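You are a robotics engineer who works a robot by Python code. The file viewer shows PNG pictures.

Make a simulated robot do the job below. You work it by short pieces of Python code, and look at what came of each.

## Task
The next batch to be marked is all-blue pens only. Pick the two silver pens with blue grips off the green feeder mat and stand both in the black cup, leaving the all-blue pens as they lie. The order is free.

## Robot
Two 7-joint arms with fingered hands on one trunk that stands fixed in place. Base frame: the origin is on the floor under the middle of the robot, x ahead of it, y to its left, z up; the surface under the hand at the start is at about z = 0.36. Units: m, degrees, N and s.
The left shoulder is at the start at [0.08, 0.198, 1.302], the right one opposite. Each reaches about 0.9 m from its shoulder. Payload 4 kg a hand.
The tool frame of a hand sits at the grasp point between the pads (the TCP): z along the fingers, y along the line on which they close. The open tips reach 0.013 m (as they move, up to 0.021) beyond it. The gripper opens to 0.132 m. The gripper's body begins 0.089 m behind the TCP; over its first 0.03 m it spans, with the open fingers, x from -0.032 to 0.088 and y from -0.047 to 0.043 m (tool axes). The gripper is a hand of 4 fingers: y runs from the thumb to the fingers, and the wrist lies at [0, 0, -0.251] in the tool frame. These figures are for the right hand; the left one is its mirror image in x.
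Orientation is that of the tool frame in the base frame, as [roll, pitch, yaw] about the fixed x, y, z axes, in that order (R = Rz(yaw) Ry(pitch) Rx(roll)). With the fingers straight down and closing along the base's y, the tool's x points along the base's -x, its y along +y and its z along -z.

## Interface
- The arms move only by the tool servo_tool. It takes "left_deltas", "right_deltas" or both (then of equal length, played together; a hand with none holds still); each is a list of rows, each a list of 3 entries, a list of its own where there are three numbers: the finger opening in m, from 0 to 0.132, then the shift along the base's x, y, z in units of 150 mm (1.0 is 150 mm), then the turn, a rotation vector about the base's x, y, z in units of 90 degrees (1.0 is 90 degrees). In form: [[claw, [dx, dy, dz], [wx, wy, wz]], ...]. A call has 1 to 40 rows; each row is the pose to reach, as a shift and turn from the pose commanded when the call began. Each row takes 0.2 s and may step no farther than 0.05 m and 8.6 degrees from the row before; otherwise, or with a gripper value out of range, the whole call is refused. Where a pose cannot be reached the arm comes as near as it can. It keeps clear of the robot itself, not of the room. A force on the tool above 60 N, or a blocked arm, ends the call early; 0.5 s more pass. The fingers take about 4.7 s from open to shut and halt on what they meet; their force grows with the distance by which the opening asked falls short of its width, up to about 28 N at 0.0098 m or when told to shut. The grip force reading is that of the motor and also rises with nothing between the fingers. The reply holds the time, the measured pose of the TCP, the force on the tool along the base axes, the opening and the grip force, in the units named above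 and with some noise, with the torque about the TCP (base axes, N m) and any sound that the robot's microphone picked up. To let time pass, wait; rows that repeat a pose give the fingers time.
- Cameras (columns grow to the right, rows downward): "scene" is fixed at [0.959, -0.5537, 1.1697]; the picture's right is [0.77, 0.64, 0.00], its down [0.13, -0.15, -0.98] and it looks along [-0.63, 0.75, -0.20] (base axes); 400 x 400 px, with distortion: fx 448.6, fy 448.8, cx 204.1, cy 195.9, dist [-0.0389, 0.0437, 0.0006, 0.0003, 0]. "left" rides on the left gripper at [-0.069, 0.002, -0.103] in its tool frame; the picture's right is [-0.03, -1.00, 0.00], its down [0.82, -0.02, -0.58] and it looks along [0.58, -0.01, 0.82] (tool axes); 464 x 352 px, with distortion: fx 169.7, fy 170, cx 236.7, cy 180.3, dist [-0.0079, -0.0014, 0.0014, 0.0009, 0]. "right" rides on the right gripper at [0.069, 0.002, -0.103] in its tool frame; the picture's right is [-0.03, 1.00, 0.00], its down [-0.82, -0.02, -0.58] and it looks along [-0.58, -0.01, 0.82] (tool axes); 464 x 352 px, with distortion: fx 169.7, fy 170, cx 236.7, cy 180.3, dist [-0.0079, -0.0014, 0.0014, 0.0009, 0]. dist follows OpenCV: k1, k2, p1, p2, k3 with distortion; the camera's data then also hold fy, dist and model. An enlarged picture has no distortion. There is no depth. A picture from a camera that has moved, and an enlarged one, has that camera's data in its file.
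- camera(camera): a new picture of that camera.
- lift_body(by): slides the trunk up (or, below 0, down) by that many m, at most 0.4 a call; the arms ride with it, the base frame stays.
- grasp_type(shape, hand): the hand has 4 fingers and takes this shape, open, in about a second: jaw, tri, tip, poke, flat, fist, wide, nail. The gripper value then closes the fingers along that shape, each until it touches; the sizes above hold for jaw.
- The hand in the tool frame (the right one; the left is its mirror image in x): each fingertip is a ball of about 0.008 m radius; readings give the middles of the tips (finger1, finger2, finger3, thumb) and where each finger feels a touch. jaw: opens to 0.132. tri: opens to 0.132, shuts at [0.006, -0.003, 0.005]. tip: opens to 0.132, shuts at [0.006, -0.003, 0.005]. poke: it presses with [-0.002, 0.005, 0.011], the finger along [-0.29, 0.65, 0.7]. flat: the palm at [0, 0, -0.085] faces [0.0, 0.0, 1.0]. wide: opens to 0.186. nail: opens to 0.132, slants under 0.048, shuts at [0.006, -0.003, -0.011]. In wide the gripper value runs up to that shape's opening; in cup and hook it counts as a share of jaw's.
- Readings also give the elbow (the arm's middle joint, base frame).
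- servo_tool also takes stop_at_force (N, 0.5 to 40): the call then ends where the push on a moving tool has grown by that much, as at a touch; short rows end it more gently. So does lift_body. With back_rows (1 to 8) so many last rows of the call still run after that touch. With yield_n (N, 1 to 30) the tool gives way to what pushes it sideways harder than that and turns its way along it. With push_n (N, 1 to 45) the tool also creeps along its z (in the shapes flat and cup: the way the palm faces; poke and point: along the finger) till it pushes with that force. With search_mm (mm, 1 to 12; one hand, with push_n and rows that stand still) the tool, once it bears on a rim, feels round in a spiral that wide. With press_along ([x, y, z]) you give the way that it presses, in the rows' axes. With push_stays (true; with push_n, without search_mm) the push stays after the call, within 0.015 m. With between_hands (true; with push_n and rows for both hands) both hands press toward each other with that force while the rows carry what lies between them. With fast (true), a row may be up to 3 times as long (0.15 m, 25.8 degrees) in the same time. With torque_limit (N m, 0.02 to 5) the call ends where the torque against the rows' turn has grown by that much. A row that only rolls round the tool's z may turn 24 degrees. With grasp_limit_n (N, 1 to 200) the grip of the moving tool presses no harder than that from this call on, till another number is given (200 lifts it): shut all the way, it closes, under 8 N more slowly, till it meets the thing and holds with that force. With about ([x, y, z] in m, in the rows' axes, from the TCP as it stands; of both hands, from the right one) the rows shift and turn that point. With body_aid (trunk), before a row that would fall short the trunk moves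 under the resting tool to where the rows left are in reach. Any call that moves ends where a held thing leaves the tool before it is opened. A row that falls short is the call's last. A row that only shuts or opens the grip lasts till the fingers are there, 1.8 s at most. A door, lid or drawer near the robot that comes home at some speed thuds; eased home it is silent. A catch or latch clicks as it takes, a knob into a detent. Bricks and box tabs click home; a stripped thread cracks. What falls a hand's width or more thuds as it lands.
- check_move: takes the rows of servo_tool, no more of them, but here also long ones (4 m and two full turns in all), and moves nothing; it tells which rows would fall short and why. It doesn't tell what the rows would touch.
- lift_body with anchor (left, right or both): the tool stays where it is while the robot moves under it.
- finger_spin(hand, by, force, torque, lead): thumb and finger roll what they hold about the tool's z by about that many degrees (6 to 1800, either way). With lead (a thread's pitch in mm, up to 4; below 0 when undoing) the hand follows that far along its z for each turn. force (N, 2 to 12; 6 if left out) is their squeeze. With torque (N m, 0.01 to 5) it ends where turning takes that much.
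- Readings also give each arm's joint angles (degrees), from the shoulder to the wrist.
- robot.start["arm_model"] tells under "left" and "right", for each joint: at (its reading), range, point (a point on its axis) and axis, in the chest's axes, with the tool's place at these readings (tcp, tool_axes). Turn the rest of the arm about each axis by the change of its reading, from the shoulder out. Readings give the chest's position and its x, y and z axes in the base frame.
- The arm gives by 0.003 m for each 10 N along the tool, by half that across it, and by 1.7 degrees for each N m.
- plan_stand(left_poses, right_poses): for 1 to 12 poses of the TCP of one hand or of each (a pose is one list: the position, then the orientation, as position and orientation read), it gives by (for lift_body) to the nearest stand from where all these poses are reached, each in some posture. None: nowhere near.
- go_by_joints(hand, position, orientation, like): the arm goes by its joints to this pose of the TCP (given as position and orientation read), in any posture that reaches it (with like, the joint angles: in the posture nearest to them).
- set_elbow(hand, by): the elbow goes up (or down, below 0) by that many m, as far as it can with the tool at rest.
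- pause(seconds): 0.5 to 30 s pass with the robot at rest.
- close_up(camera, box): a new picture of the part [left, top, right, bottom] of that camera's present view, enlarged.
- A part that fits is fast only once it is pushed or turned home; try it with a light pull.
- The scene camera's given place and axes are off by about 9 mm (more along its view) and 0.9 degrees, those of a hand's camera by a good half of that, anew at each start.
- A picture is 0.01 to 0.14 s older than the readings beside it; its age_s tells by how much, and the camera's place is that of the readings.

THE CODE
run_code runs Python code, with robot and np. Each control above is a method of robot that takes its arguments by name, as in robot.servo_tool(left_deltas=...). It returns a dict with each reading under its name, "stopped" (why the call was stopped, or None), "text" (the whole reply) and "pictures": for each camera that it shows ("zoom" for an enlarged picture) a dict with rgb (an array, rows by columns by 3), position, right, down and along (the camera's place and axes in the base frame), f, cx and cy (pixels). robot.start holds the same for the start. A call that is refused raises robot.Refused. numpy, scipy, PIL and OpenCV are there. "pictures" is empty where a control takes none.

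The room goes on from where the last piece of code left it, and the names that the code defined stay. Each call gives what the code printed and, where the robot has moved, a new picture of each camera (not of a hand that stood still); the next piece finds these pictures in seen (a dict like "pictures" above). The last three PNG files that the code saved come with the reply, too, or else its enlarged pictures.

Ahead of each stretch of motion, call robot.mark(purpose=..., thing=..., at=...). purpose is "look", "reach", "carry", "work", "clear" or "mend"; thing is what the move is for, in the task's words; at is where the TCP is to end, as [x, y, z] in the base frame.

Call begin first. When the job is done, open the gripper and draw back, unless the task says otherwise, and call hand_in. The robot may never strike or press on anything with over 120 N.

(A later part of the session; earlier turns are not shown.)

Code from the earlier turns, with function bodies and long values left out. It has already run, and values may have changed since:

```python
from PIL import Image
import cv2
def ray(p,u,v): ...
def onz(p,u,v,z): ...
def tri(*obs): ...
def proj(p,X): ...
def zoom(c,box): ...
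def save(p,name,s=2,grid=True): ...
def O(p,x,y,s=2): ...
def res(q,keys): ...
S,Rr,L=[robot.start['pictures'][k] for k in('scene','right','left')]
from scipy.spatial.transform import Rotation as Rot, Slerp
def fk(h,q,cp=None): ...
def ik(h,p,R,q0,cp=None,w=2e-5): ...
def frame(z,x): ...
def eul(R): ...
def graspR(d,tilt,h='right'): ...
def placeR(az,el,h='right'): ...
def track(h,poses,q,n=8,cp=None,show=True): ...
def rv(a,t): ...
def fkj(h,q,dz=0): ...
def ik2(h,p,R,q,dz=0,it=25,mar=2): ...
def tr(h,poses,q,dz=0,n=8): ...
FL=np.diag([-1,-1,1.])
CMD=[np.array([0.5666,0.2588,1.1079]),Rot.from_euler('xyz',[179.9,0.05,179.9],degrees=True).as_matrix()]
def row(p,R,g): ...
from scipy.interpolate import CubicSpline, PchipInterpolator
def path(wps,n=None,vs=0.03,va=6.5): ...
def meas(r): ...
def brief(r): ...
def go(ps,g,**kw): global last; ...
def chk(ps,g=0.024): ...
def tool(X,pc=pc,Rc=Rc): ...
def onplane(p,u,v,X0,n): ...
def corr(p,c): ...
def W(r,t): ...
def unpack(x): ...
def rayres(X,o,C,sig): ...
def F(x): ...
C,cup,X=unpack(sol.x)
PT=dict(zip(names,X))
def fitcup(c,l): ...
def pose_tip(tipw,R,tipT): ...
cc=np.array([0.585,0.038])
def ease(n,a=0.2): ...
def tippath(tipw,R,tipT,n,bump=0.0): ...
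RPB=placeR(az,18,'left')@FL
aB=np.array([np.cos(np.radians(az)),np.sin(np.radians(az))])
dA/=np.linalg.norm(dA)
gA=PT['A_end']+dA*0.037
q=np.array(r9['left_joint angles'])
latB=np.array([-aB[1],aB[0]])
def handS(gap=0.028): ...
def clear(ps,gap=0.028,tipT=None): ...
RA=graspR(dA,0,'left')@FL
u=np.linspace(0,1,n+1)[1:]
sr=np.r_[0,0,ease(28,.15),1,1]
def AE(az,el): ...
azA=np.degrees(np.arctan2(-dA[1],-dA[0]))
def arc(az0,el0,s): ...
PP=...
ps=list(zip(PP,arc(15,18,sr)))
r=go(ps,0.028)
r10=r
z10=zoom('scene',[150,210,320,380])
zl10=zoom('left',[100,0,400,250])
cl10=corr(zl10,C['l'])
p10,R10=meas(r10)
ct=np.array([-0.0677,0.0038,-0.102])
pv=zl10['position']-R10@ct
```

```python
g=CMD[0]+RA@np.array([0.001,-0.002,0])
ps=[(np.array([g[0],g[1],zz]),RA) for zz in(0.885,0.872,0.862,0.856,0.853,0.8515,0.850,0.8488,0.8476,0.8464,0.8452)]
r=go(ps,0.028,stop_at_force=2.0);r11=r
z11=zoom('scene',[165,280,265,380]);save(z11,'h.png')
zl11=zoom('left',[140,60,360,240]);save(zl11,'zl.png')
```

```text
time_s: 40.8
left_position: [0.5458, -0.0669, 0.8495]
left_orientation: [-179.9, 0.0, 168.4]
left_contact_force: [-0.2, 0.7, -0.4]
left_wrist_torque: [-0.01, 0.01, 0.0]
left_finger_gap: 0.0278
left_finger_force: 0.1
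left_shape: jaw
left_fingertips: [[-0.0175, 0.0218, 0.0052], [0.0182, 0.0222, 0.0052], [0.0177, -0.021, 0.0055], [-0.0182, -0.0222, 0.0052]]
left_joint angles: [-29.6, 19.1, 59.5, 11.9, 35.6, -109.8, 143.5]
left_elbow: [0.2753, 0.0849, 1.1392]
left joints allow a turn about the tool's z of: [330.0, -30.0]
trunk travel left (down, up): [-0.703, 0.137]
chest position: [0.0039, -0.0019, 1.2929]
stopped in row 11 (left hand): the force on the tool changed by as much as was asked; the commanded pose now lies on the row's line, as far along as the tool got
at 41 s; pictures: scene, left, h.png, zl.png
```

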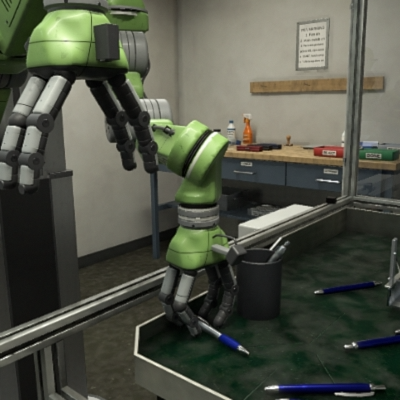

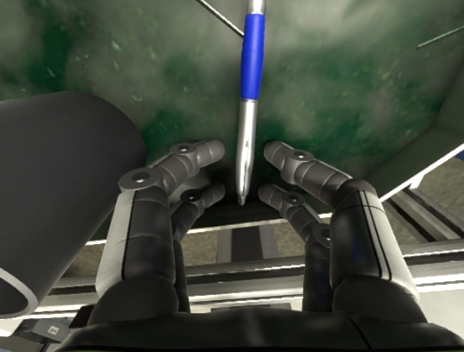

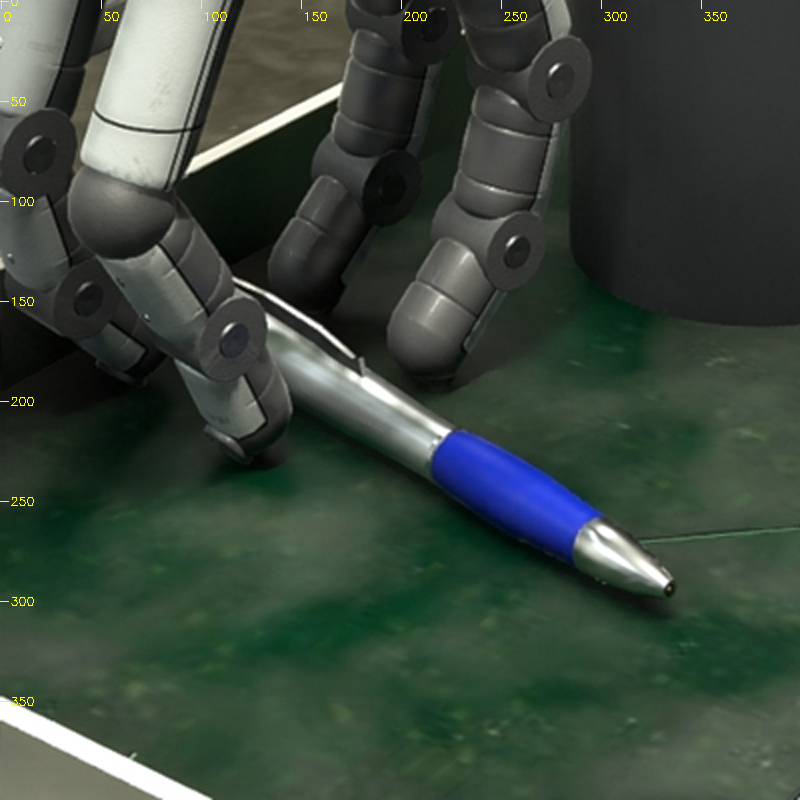

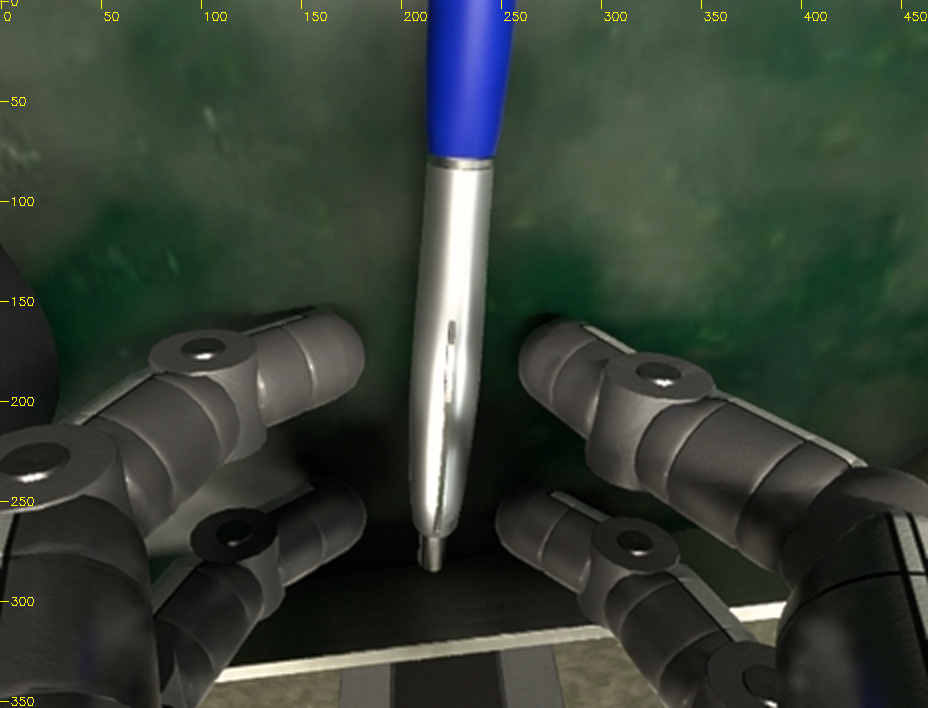

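```python
CMD[0]=np.array([g[0],g[1],0.848]);CMD[1]=RA
p=CMD[0]+[0,0,-0.0004]
r=go([(p,RA)]*4,0.0,grasp_limit_n=6);r12=r
z11=zoom('scene',[165,280,265,380]);save(z11,'h.png')
zl11=zoom('left',[140,60,360,240]);save(zl11,'zl.png')
```

```text
time_s: 42.8
left_position: [0.5458, -0.0669, 0.8497]
left_orientation: [-179.8, 0.0, 168.4]
left_contact_force: [-0.8, -0.1, 1.2]
left_mean force: [-0.43, 0.5, 1.07]
left_wrist_torque: [-0.01, -0.01, 0.0]
left_finger_gap: 0.0064
left_finger_force: 5.5
left_shape: jaw
left_fingertips: [[-0.0177, 0.012, 0.0049], [0.018, 0.0093, 0.0054], [0.0178, -0.0102, 0.0055], [-0.0171, -0.0114, 0.0048]]
left_touch: [[-0.0182, 0.0073, 0.007], [0.0181, 0.0058, 0.0066], [0.0183, -0.0049, 0.0064], [-0.018, -0.005, 0.006]]
left_joint angles: [-29.6, 18.9, 59.4, 12.8, 36.0, -110.7, 143.9]
left_elbow: [0.2768, 0.087, 1.1312]
left joints allow a turn about the tool's z of: [330.0, -30.0]
trunk travel left (down, up): [-0.703, 0.137]
chest position: [0.0028, -0.001, 1.2908]
at 43 s; pictures: scene, left, h.png, zl.png
```

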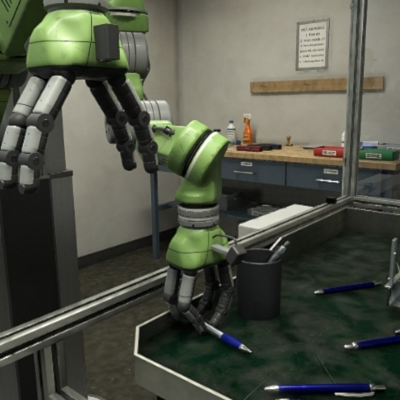

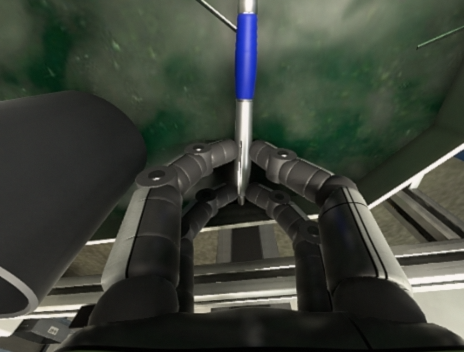

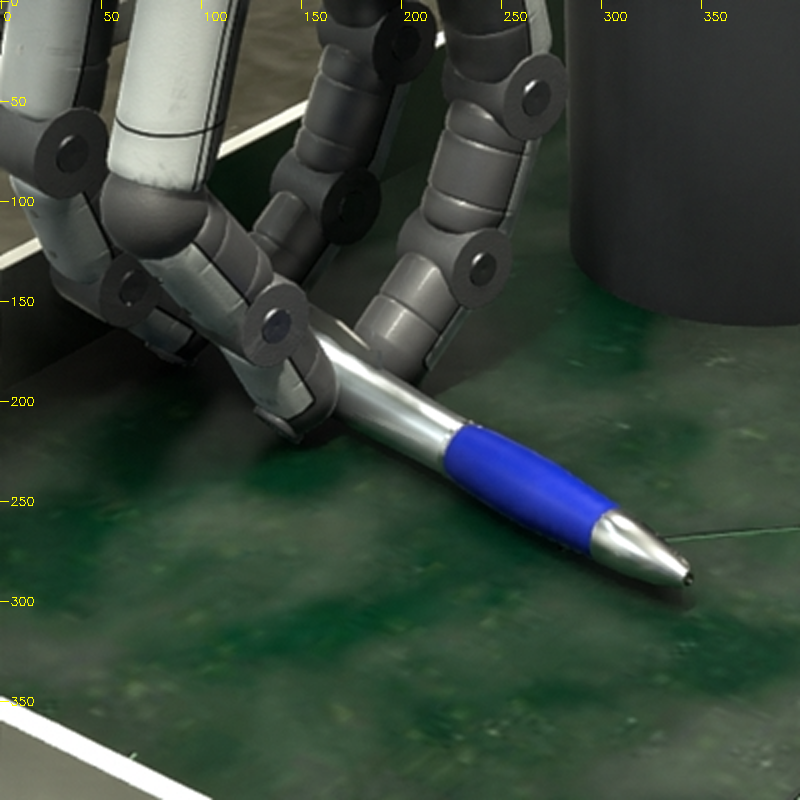

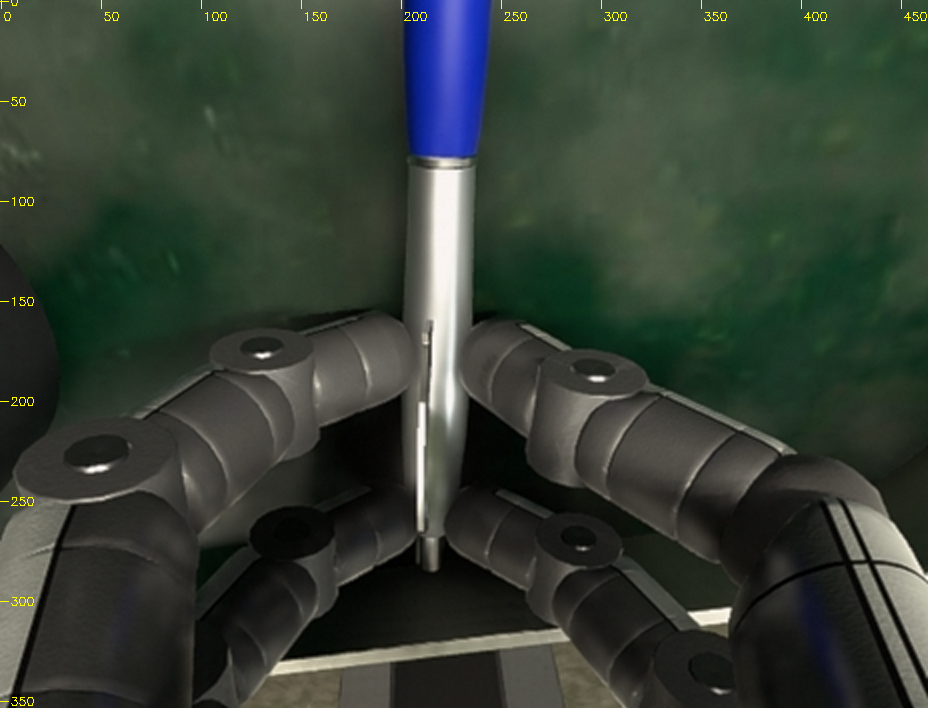

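```python
robot.mark(purpose='carry',thing='second silver pen with blue grip, to the black cup',at=[0.59,0.025,0.958])
p=CMD[0].copy()
ps=[(p+np.array([0,0,dz]),RA) for dz in(.004,.012,.02,.032,.048,.066,.084,.1,.112,.118)]
r=go(ps,0.0);r13=r
z13=zoom('scene',[150,170,320,340]);save(z13,'h.png')
zr13=zoom('right',[344,50,464,170]);save(zr13,'zr.png')
zl13=zoom('left',[20,0,300,220]);save(zl13,'zl.png')
```

```text
time_s: 45.3
left_position: [0.5459, -0.0667, 0.9699]
left_orientation: [-179.8, 0.0, 168.4]
left_contact_force: [0.0, -0.2, -0.3]
left_wrist_torque: [0.02, 0.0, 0.01]
left_finger_gap: 0.0064
left_finger_force: 5.9
left_shape: jaw
left_fingertips: [[-0.0177, 0.012, 0.0049], [0.018, 0.0093, 0.0054], [0.0178, -0.0102, 0.0055], [-0.0171, -0.0114, 0.0048]]
left_touch: [[-0.0181, 0.0065, 0.0075], [0.0176, 0.0054, 0.0067], [0.0185, -0.0036, 0.0059], [-0.0185, -0.0045, 0.0057]]
left_joint angles: [-29.6, 21.1, 70.0, 14.4, 49.3, -133.3, 157.2]
left_elbow: [0.2787, 0.0862, 1.1759]
left joints allow a turn about the tool's z of: [350.0, -20.0]
trunk travel left (down, up): [-0.703, 0.137]
chest position: [0.0035, -0.0012, 1.2915]
at 45 s; pictures: scene, left, h.png, zr.png, zl.png
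```

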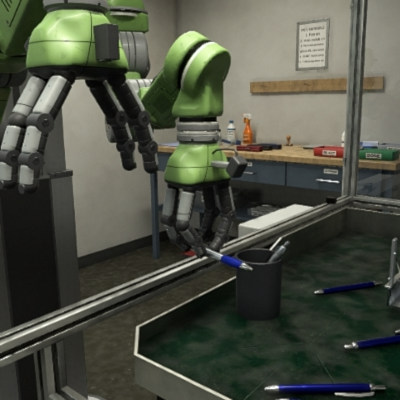

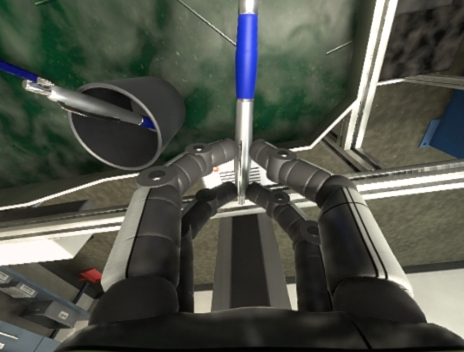

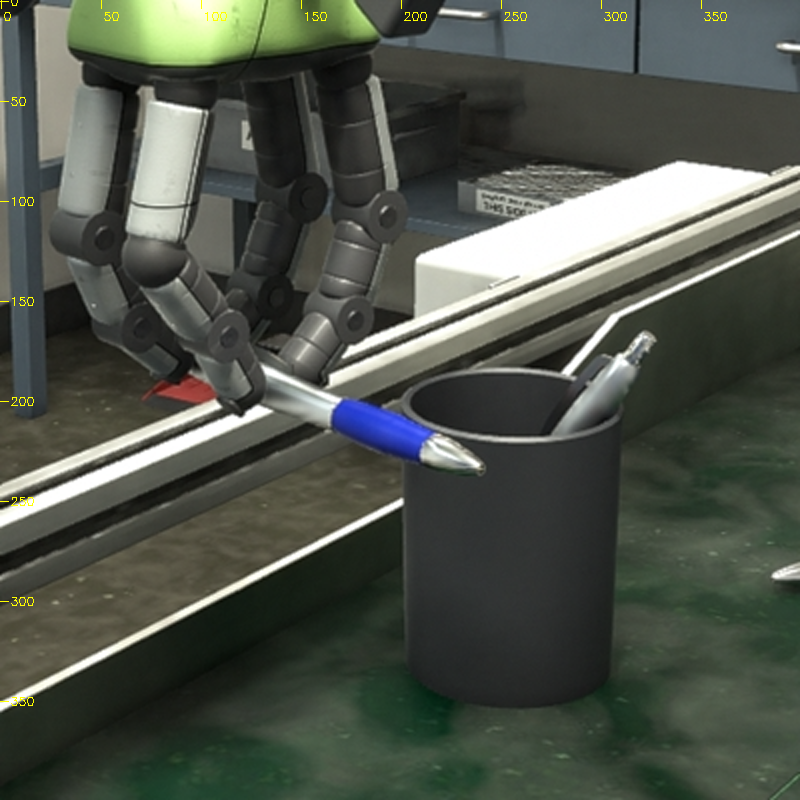

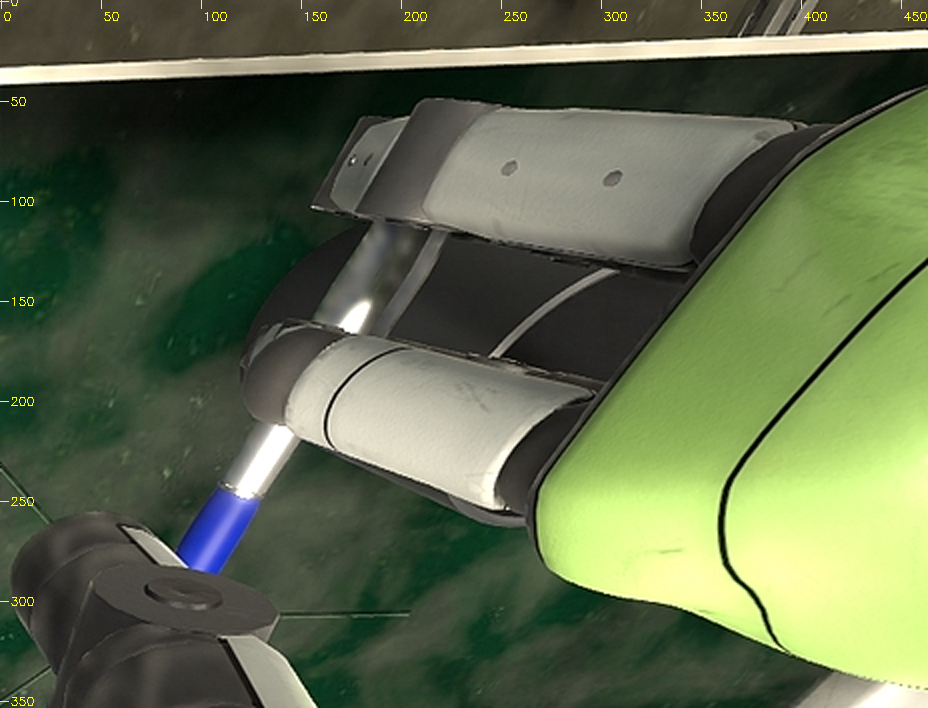

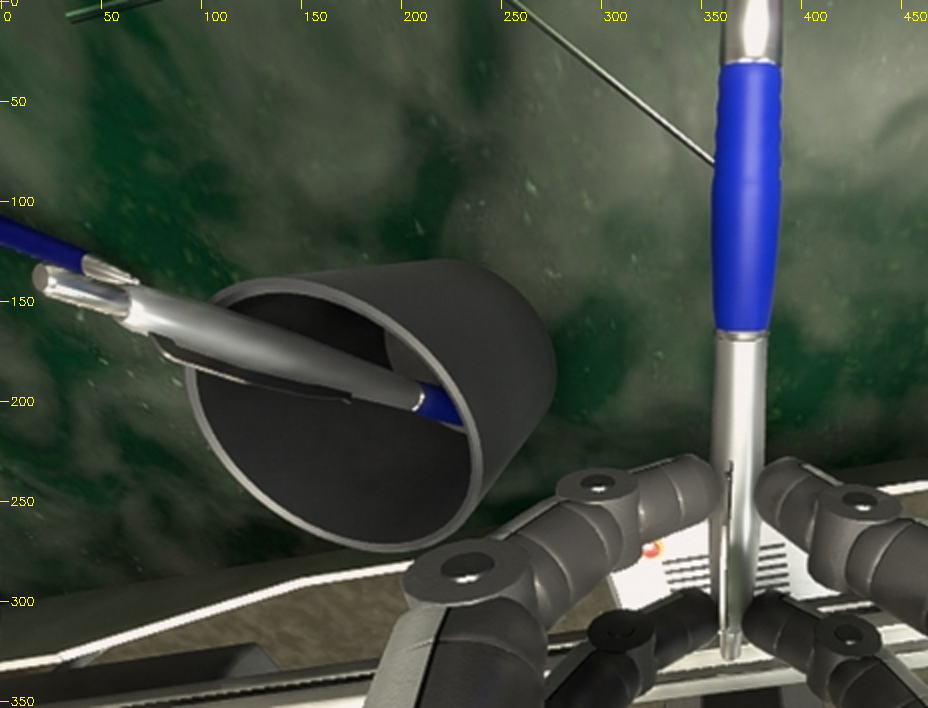

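```python
p13,R13=meas(r13);cz13,cl13=corr(z13,C['s']),corr(zl13,C['l']);pv=zl13['position']-R13@ct
Be=tri(O(cz13,648,336),O(cl13,40,279));print('B end',Be);Be=Be[0]
o,d=ray(*O(cl13,422,398));ts=np.linspace(.1,.35,2500);dist=np.linalg.norm(o+ts[:,None]*d-Be,axis=1);i=np.argmin(np.abs(dist-.085)+(ts<.18));Bg=o+ts[i]*d;Bt=Be+(Bg-Be)*.141/.085;print(Bg,Bt)
print(fitcup(cl13,[(186,375),(205,440),(270,510),(390,552),(455,525),(484,465),(440,355),(360,297),(280,278)]))
print('tipA',tool(onplane(*O(cz13,483,468),pv,R13[:,1]),pv,R13),pv,CMD[0])
g2=tri(O(cz13,338,413),O(cl13,742,333),O(corr(zr13,C['r']),240,492));print(g2,tool(g2[0],pv,R13))
tipA=np.array([-0.105,0,0.008])
def segd(a0,a1,b0,b1):
    A=np.linspace(a0,a1,60);B=np.linspace(b0,b1,60);return np.linalg.norm(A[:,None]-B[None],axis=2).min()
for az_,el_,al,la in[(15,18,-.02,-.016),(15,18,-.018,-.018),(15,15,-.018,-.018),(15,18,-.018,.018),(20,18,-.018,-.018)]:
    R=AE(az_,el_);tw=np.r_[cc+al*aB+la*latB,0.857];P=pose_tip(tw,R,tipA)
    e=P[0]+R@[.036,0,.008]
    print(az_,el_,al,la,P[0].round(4),'pen-pen',round(segd(tw,e,Bt,Be),4));clear([P],0.024)
```

```text
B end (array([0.6289, 0.0501, 0.9585]), [0.0008, 0.0008])
[0.58343575 0.03095877 0.88931762] [0.55348283 0.01834807 0.84373864]
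(array([0.5856, 0.034 ]), np.float64(0.0017))
tipA [-0.112  -0.      0.0062] [ 0.54854707 -0.06865816  0.96821389] [ 0.54915478 -0.06799529  0.9656    ]
(array([ 0.5974, -0.0764,  0.9603]), [0.0005, 0.001, 0.0011]) [-0.0494  0.0023  0.0079]
15 18 -0.02 -0.016 [0.5938 0.0238 0.9593] pen-pen 0.0078
cup [3]
penB [11]
rail [10]
right [169]
15 18 -0.018 -0.018 [0.5963 0.0224 0.9593] pen-pen 0.0102
cup [3]
penB [9]
rail [11]
right [168]
15 15 -0.018 -0.018 [0.5911 0.021  0.9605] pen-pen 0.01
cup [4]
penB [14]
rail [4]
right [170]
15 18 -0.018 0.018 [0.5869 0.0572 0.9593] pen-pen 0.0246
cup [3]
penB [9]
rail [9]
right [198]
20 18 -0.018 -0.018 [0.5956 0.0244 0.9593] pen-pen 0.0098
cup [3]
penB [11]
rail [12]
right [163]
at 45 s; pictures: none, as the robot has not moved
```

```python
cc=np.array([0.5852,0.037])
RPA=AE(15,20)
P1=pose_tip(np.r_[cc-0.012*aB+0.011*latB,0.948],RPA,tipA);P2=pose_tip(np.r_[cc-0.02*aB+0.012*latB,0.859],RPA,tipA)
n=30;u=np.linspace(0,1,n+1)[1:];e=ease(n,.15)
PP=PchipInterpolator([0,.25,.55,.85,1],np.array([CMD[0],[.562,-.018,.982],[.584,.03,1.01],[.599,.051,1.045],P1[0]]))(e)
ps=list(zip(PP,arc(15,20,1-e)))
clear(ps,0.012,tipA);clear([P2],0.024)
print([round((p+R@tipA)[2],3) for p,R in ps])
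chk(ps+[P2],0)
```

```text
cup [56, 55, 53, 49, 44, 40, 38, 39, 42, 45, 46, 48, 51, 54, 55, 54, 52, 49, 45, 41, 35, 30, 26, 22, 20, 18, 16, 15, 14, 13]
penB [88, 86, 83, 79, 75, 73, 70, 65, 60, 56, 52, 50, 47, 45, 45, 46, 48, 52, 53, 55, 57, 59, 60, 58, 52, 46, 40, 36, 33, 33]
rail [83, 84, 85, 87, 90, 93, 97, 101, 105, 111, 116, 123, 127, 128, 121, 115, 109, 105, 102, 100, 100, 100, 100, 101, 102, 105, 108, 108, 105, 104]
right [72, 74, 77, 81, 87, 86, 84, 83, 82, 81, 81, 81, 82, 84, 87, 89, 91, 95, 94, 95, 98, 103, 112, 122, 135, 149, 156, 159, 162, 163]
cup [4]
penB [11]
rail [14]
right [190]
[np.float64(0.958), np.float64(0.959), np.float64(0.96), np.float64(0.961), np.float64(0.963), np.float64(0.964), np.float64(0.965), np.float64(0.966), np.float64(0.966), np.float64(0.966), np.float64(0.966), np.float64(0.966), np.float64(0.966), np.float64(0.965), np.float64(0.964), np.float64(0.963), np.float64(0.962), np.float64(0.961), np.float64(0.961), np.float64(0.961), np.float64(0.961), np.float64(0.96), np.float64(0.959), np.float64(0.957), np.float64(0.954), np.float64(0.952), np.float64(0.95), np.float64(0.949), np.float64(0.948), np.float64(0.948)]
every row is in reach
left fingertips at the last pose, as now bent (base frame): [[0.588, 0.04, 0.944], [0.6, 0.045, 0.978], [0.594, 0.064, 0.978], [0.582, 0.062, 0.944]]
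at 45 s; pictures: scene
```

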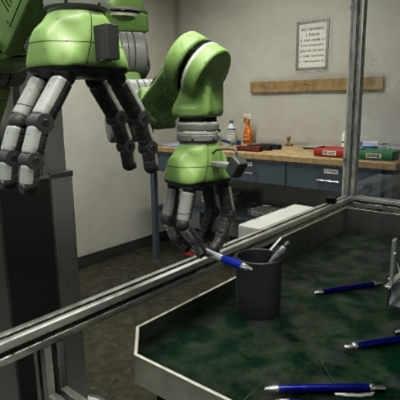

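```python
robot.mark(purpose='carry',thing='second silver pen with blue grip, to the black cup',at=[float(x) for x in P2[0]])
r=go(ps,0.0);r14=r
z14=zoom('scene',[170,120,350,300]);save(z14,'h.png')
zr14=zoom('right',[364,60,464,160]);save(zr14,'zr.png')
print(proj(corr(z14,C['s']),CMD[0]+CMD[1]@tipA)*2,proj(corr(zr14,C['r']),CMD[0]+CMD[1]@tipA)*2)
```

```text
time_s: 51.8
left_position: [0.5944, 0.0524, 1.0514]
left_orientation: [-179.2, -69.9, 14.1]
left_contact_force: [-0.2, -0.4, 0.8]
left_wrist_torque: [0.02, 0.02, -0.01]
left_finger_gap: 0.0064
left_finger_force: 6.2
left_shape: jaw
left_fingertips: [[-0.0177, 0.012, 0.0049], [0.018, 0.0093, 0.0054], [0.0178, -0.0102, 0.0055], [-0.0171, -0.0114, 0.0048]]
left_touch: [[-0.0177, 0.0073, 0.007], [0.0177, 0.0048, 0.0068], [0.0175, -0.0028, 0.0064], [-0.0176, -0.0051, 0.0071]]
left_joint angles: [-35.9, -22.2, 58.7, 82.4, -27.7, -82.0, -20.1]
left_elbow: [0.1344, 0.1562, 1.025]
left joints allow a turn about the tool's z of: [160.0, -190.0]
trunk travel left (down, up): [-0.703, 0.137]
chest position: [0.0037, -0.001, 1.2925]
[371.12673309 541.48459242] [706.68062572 357.43802094]
at 52 s; pictures: scene, left, h.png, zr.png
```

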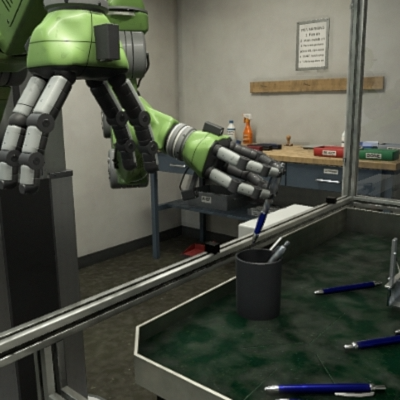

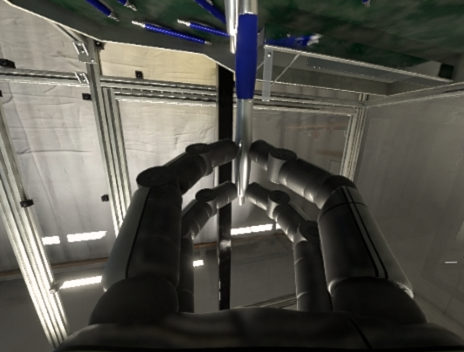

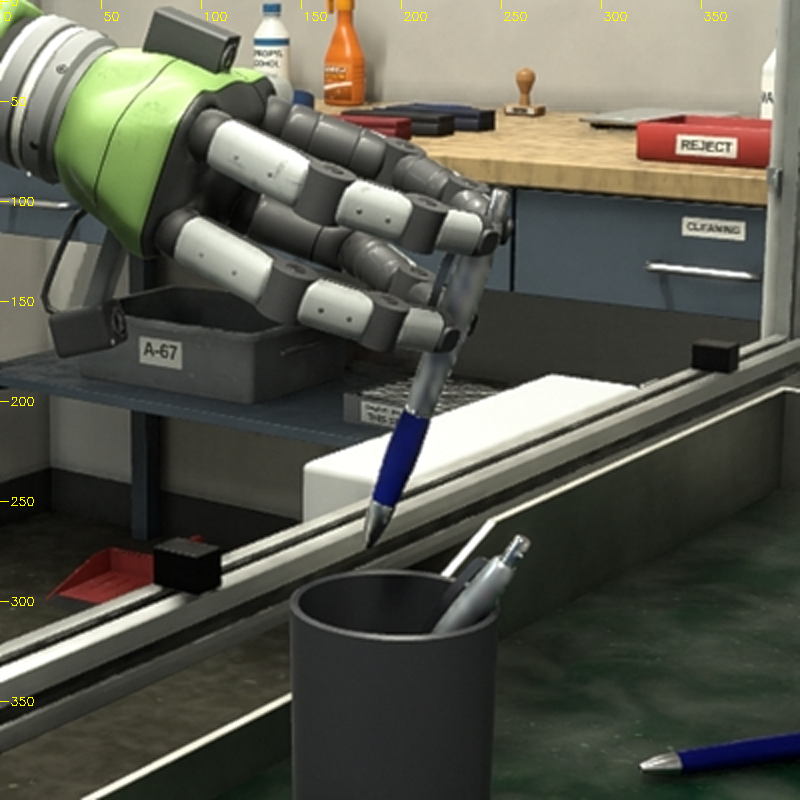

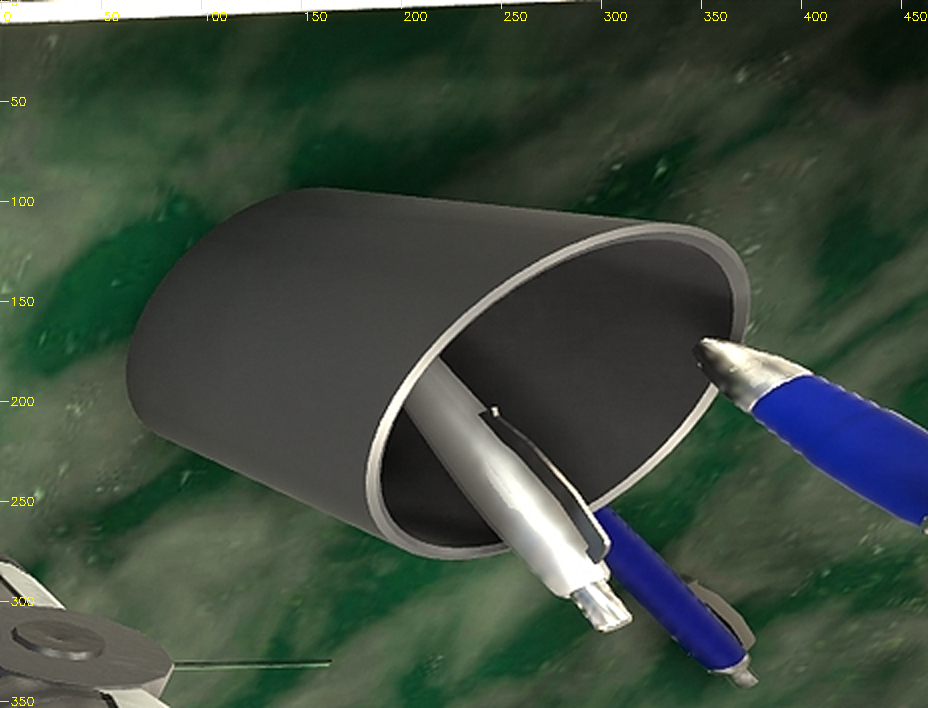

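```python
ps=tippath(np.r_[cc-0.02*aB+0.014*latB,0.860],RPA,tipA,10)
r=go(ps,0.0);r15=r
z15=zoom('scene',[170,170,330,330]);save(z15,'h.png')
zr15=zoom('right',[364,60,464,160]);save(zr15,'zr.png')
```

```text
time_s: 54.1
left_position: [0.5871, 0.0542, 0.9633]
left_orientation: [-179.3, -69.9, 14.2]
left_contact_force: [0.2, 0.5, 0.2]
left_wrist_torque: [0.03, -0.02, 0.0]
left_finger_gap: 0.0057
left_finger_force: 5.4
left_shape: jaw
left_fingertips: [[-0.0177, 0.012, 0.0049], [0.018, 0.0093, 0.0054], [0.0178, -0.0102, 0.0055], [-0.0171, -0.0114, 0.0048]]
left_touch: [[-0.0184, 0.006, 0.0069], [0.0181, 0.005, 0.0066], [0.0182, -0.0042, 0.0066], [-0.0185, -0.0063, 0.0069]]
left_joint angles: [-36.4, -23.7, 50.0, 79.2, -36.3, -72.7, -11.3]
left_elbow: [0.1104, 0.1754, 1.0043]
left joints allow a turn about the tool's z of: [170.0, -180.0]
trunk travel left (down, up): [-0.703, 0.137]
chest position: [0.0036, -0.0009, 1.2925]
at 54 s; pictures: scene, left, h.png, zr.png
```

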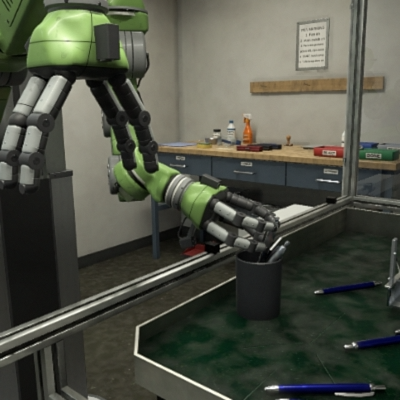

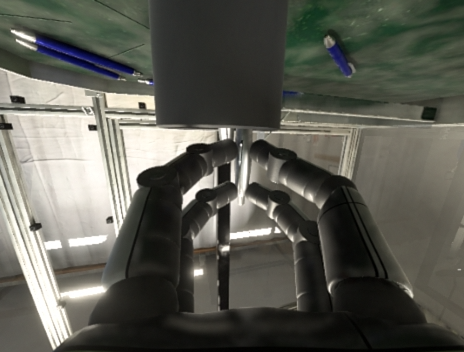

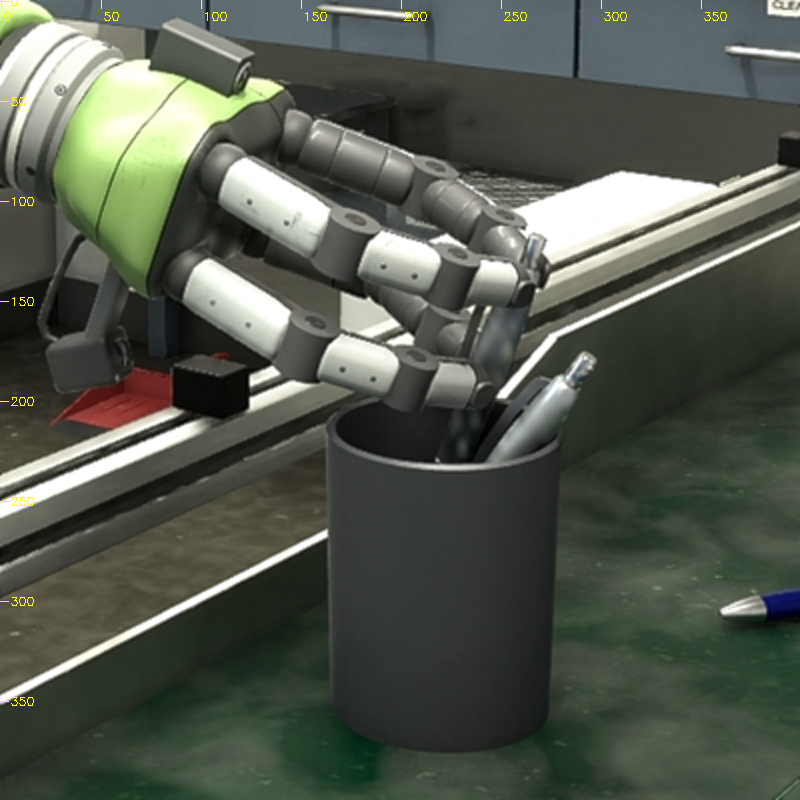

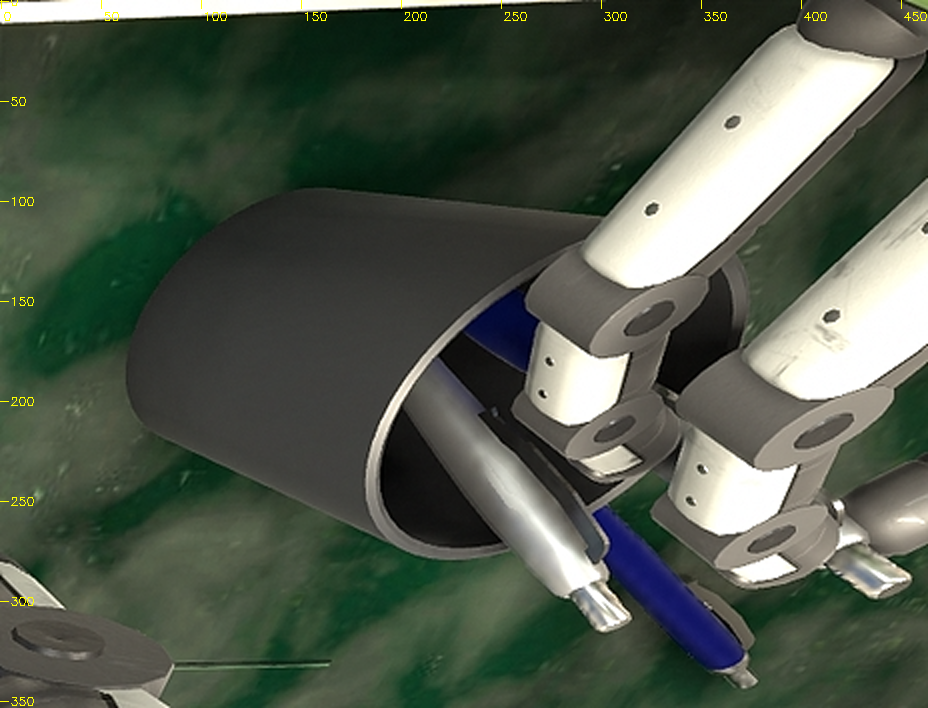

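```python
p=CMD[0]+[0.001,0.0,-0.0055]
robot.mark(purpose='clear',thing='second silver pen with blue grip in the black cup',at=[float(x) for x in p])
r=go([(p,RPA)]*6,[0,0,0,0.028,0.028,0.028]);r16=r
z15=zoom('scene',[170,170,330,330]);save(z15,'h.png')
zr15=zoom('right',[364,60,464,160]);save(zr15,'zr.png')
```

```text
time_s: 56.4
left_position: [0.5856, 0.0544, 0.9577]
left_orientation: [-179.3, -69.9, 14.3]
left_contact_force: [0.0, -0.2, -0.8]
left_mean force: [-0.13, -0.09, -0.08]
left_wrist_torque: [-0.02, 0.0, 0.03]
left_finger_gap: 0.0259
left_finger_force: 0.1
left_shape: jaw
left_fingertips: [[-0.0179, 0.0218, 0.0056], [0.0172, 0.0223, 0.0064], [0.0173, -0.0222, 0.0049], [-0.018, -0.0219, 0.0058]]
left_joint angles: [-36.5, -23.5, 49.4, 78.7, -36.9, -72.1, -10.5]
left_elbow: [0.1113, 0.1751, 1.0017]
left joints allow a turn about the tool's z of: [170.0, -180.0]
trunk travel left (down, up): [-0.703, 0.137]
chest position: [0.0036, -0.0009, 1.2925]
at 56 s; pictures: scene, left, h.png, zr.png
```

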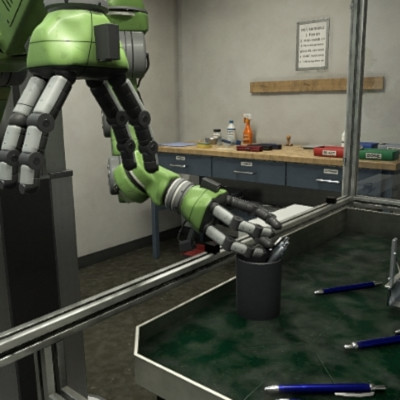

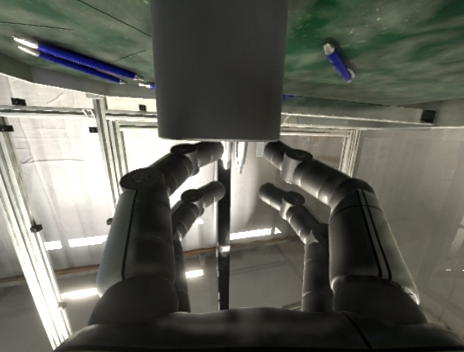

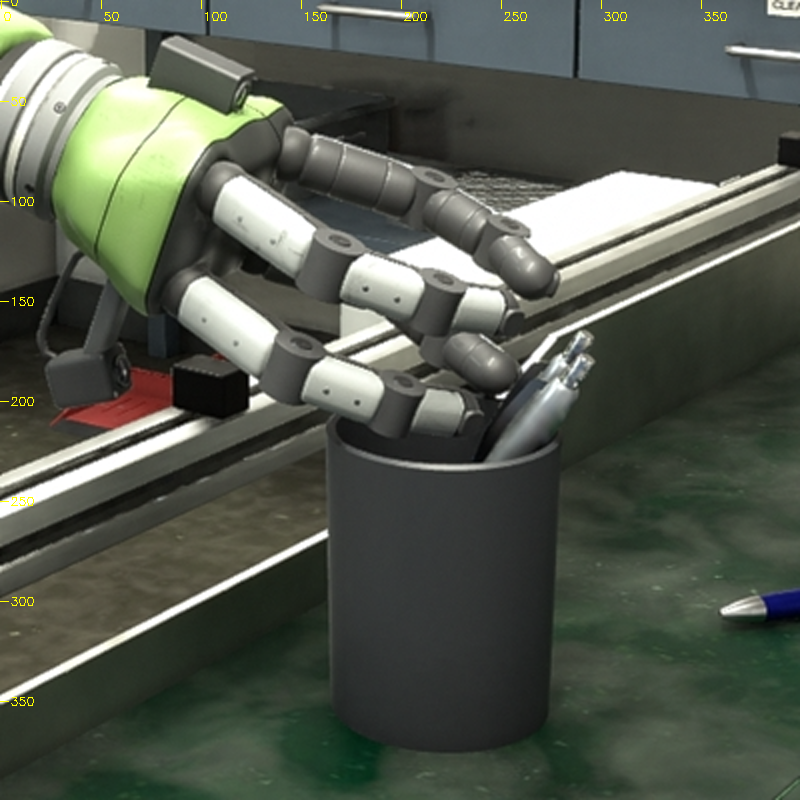

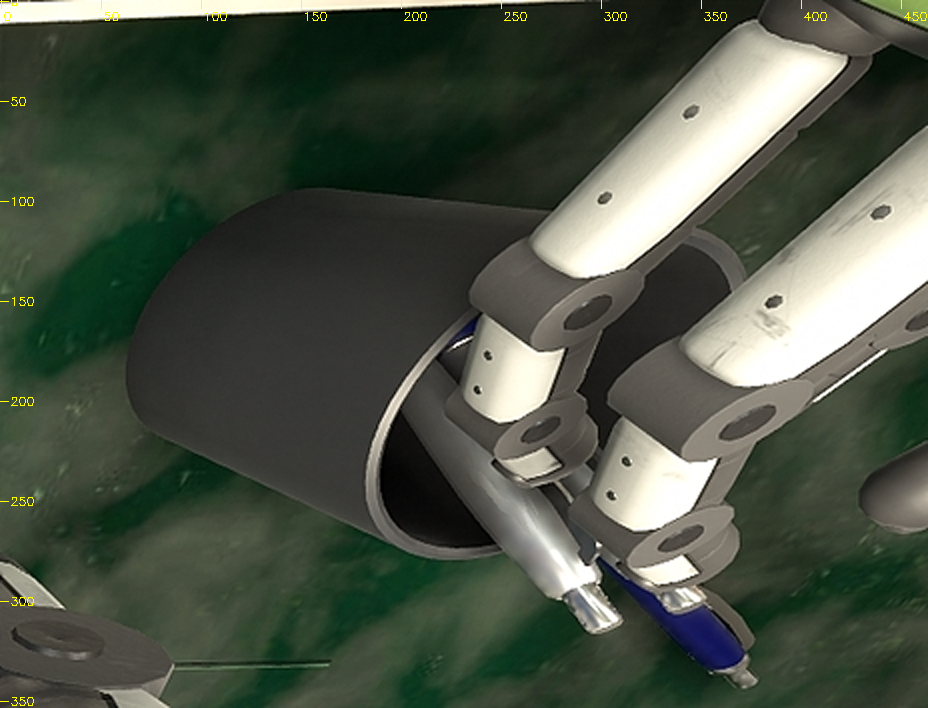

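```python
end=np.array([0.55,0.10,1.10])
ps=path([(CMD[0]+[-0.008,0.0,0.04],RPA),(end,AE(12,35))],n=14)
clear(ps,0.06)
t=robot.check_move(left_deltas=[row(p,R,0.1) for p,R in ps])['text'];print(t)
if t.startswith('every row'):
    robot.mark(purpose='clear',thing='black cup with both silver pens',at=end.tolist())
    r=go(ps,[0.028]+[0.132]*13)
    za_=zoom('scene',[170,200,400,400]);save(za_,'h.png')
    zr_=zoom('right',[260,40,464,230]);save(zr_,'zr.png')
    Image.fromarray(np.hstack([z2_ for z2_ in (cv2.resize(np.ascontiguousarray(S['rgb'][220:,150:]),None,fx=2.5,fy=2.5),cv2.resize(np.ascontiguousarray(robot.camera(camera='scene')['pictures']['scene']['rgb'][220:,150:]),None,fx=2.5,fy=2.5))])).save('cmp.png')
```

```text
cup [2, 10, 23, 36, 50, 63, 76, 89, 101, 114, 126, 137, 143, 145]
penB [19, 23, 30, 39, 48, 57, 67, 77, 88, 99, 112, 123, 130, 132]
rail [12, 20, 32, 46, 62, 80, 97, 113, 130, 146, 162, 176, 185, 187]
right [193, 189, 184, 180, 176, 176, 178, 181, 185, 192, 200, 207, 212, 214]
every row is in reach
left fingertips at the last pose, as now bent (base frame): [[0.545, 0.078, 1.084], [0.566, 0.083, 1.114], [0.556, 0.126, 1.114], [0.536, 0.122, 1.084]]
time_s: 59.6
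left_position: [0.5458, 0.1014, 1.1018]
left_orientation: [-180.0, -54.8, 12.1]
left_contact_force: [-0.4, 0.0, 0.2]
left_wrist_torque: [-0.01, 0.0, 0.02]
left_finger_gap: 0.1315
left_finger_force: 0.0
left_shape: jaw
left_fingertips: [[-0.018, 0.0745, 0.0046], [0.0176, 0.0748, 0.005], [0.0178, -0.0741, 0.005], [-0.0179, -0.0742, 0.005]]
left_joint angles: [-28.0, -31.1, 76.0, 90.7, 2.3, -107.3, -28.9]
left_elbow: [0.1291, 0.1705, 1.0559]
left joints allow a turn about the tool's z of: [140.0, -200.0]
trunk travel left (down, up): [-0.703, 0.137]
chest position: [0.0036, -0.0007, 1.2925]
at 60 s; pictures: scene, left, h.png, zr.png, cmp.png
```

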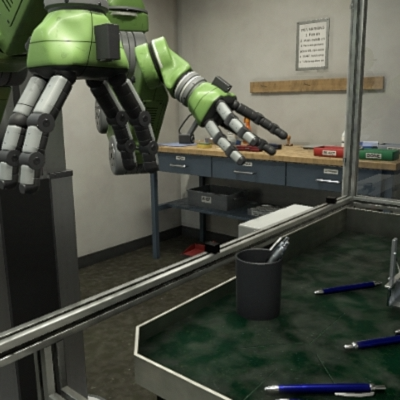

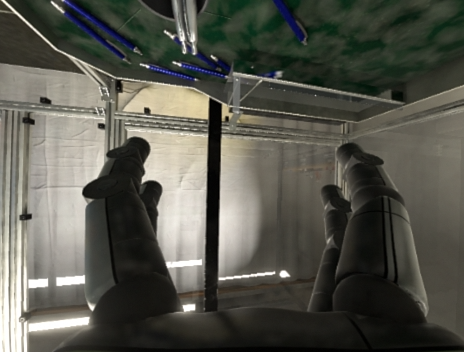

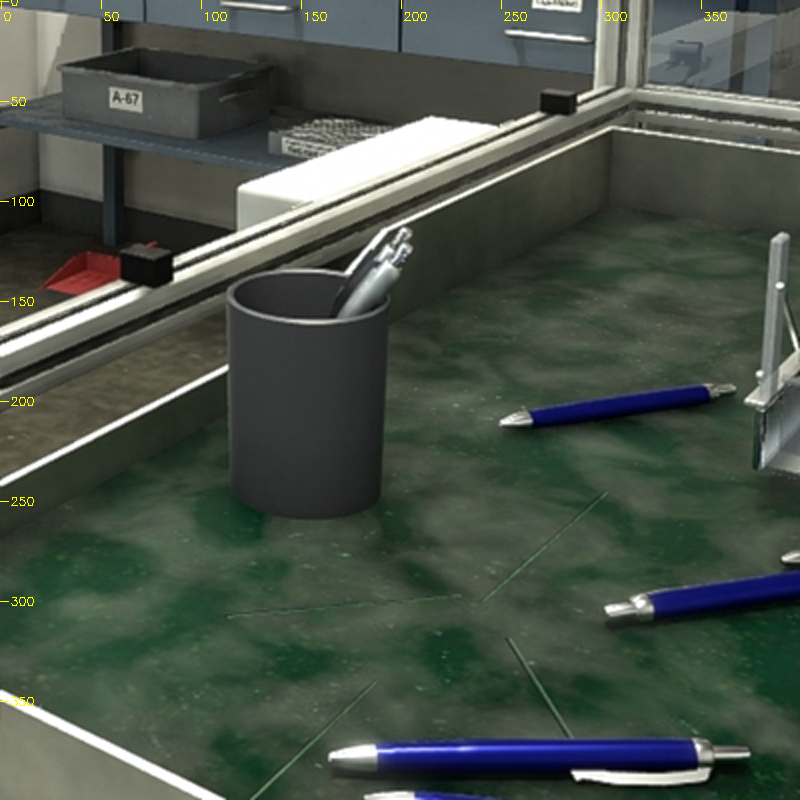

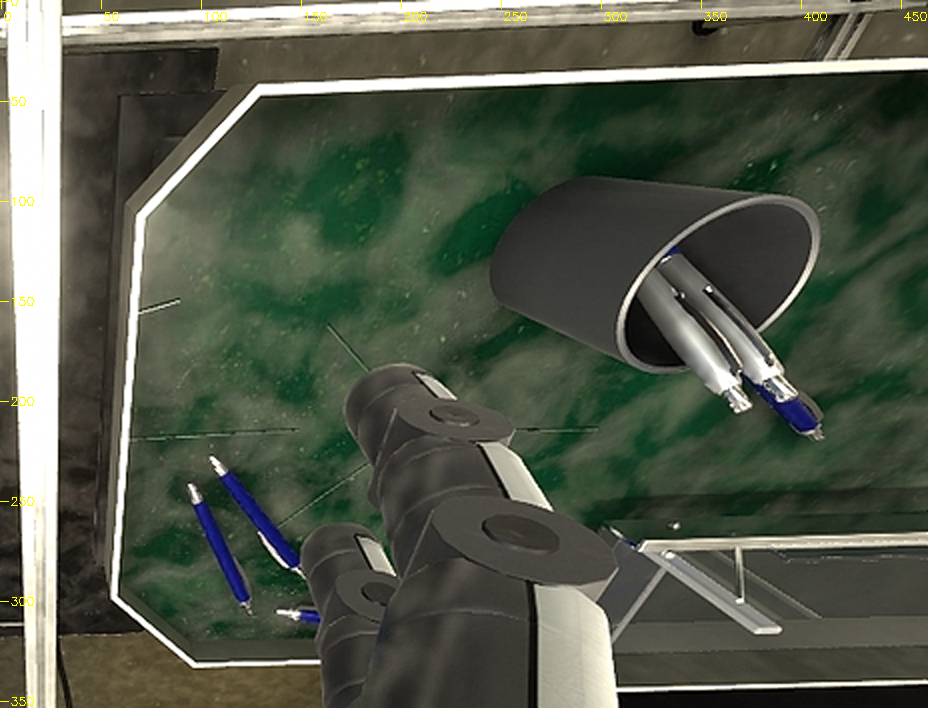

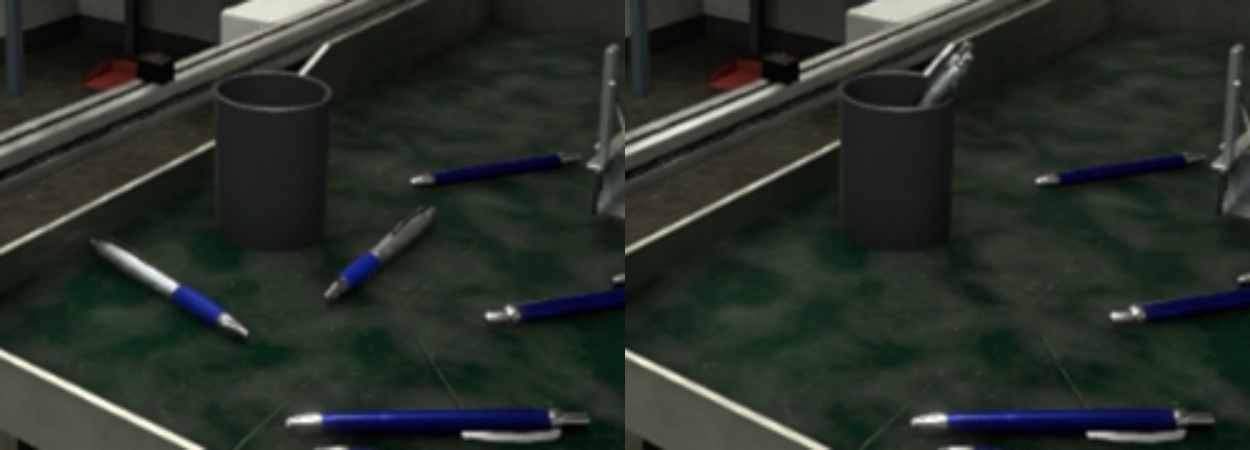

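Request:
hand_in()

```text
Handed in.
```

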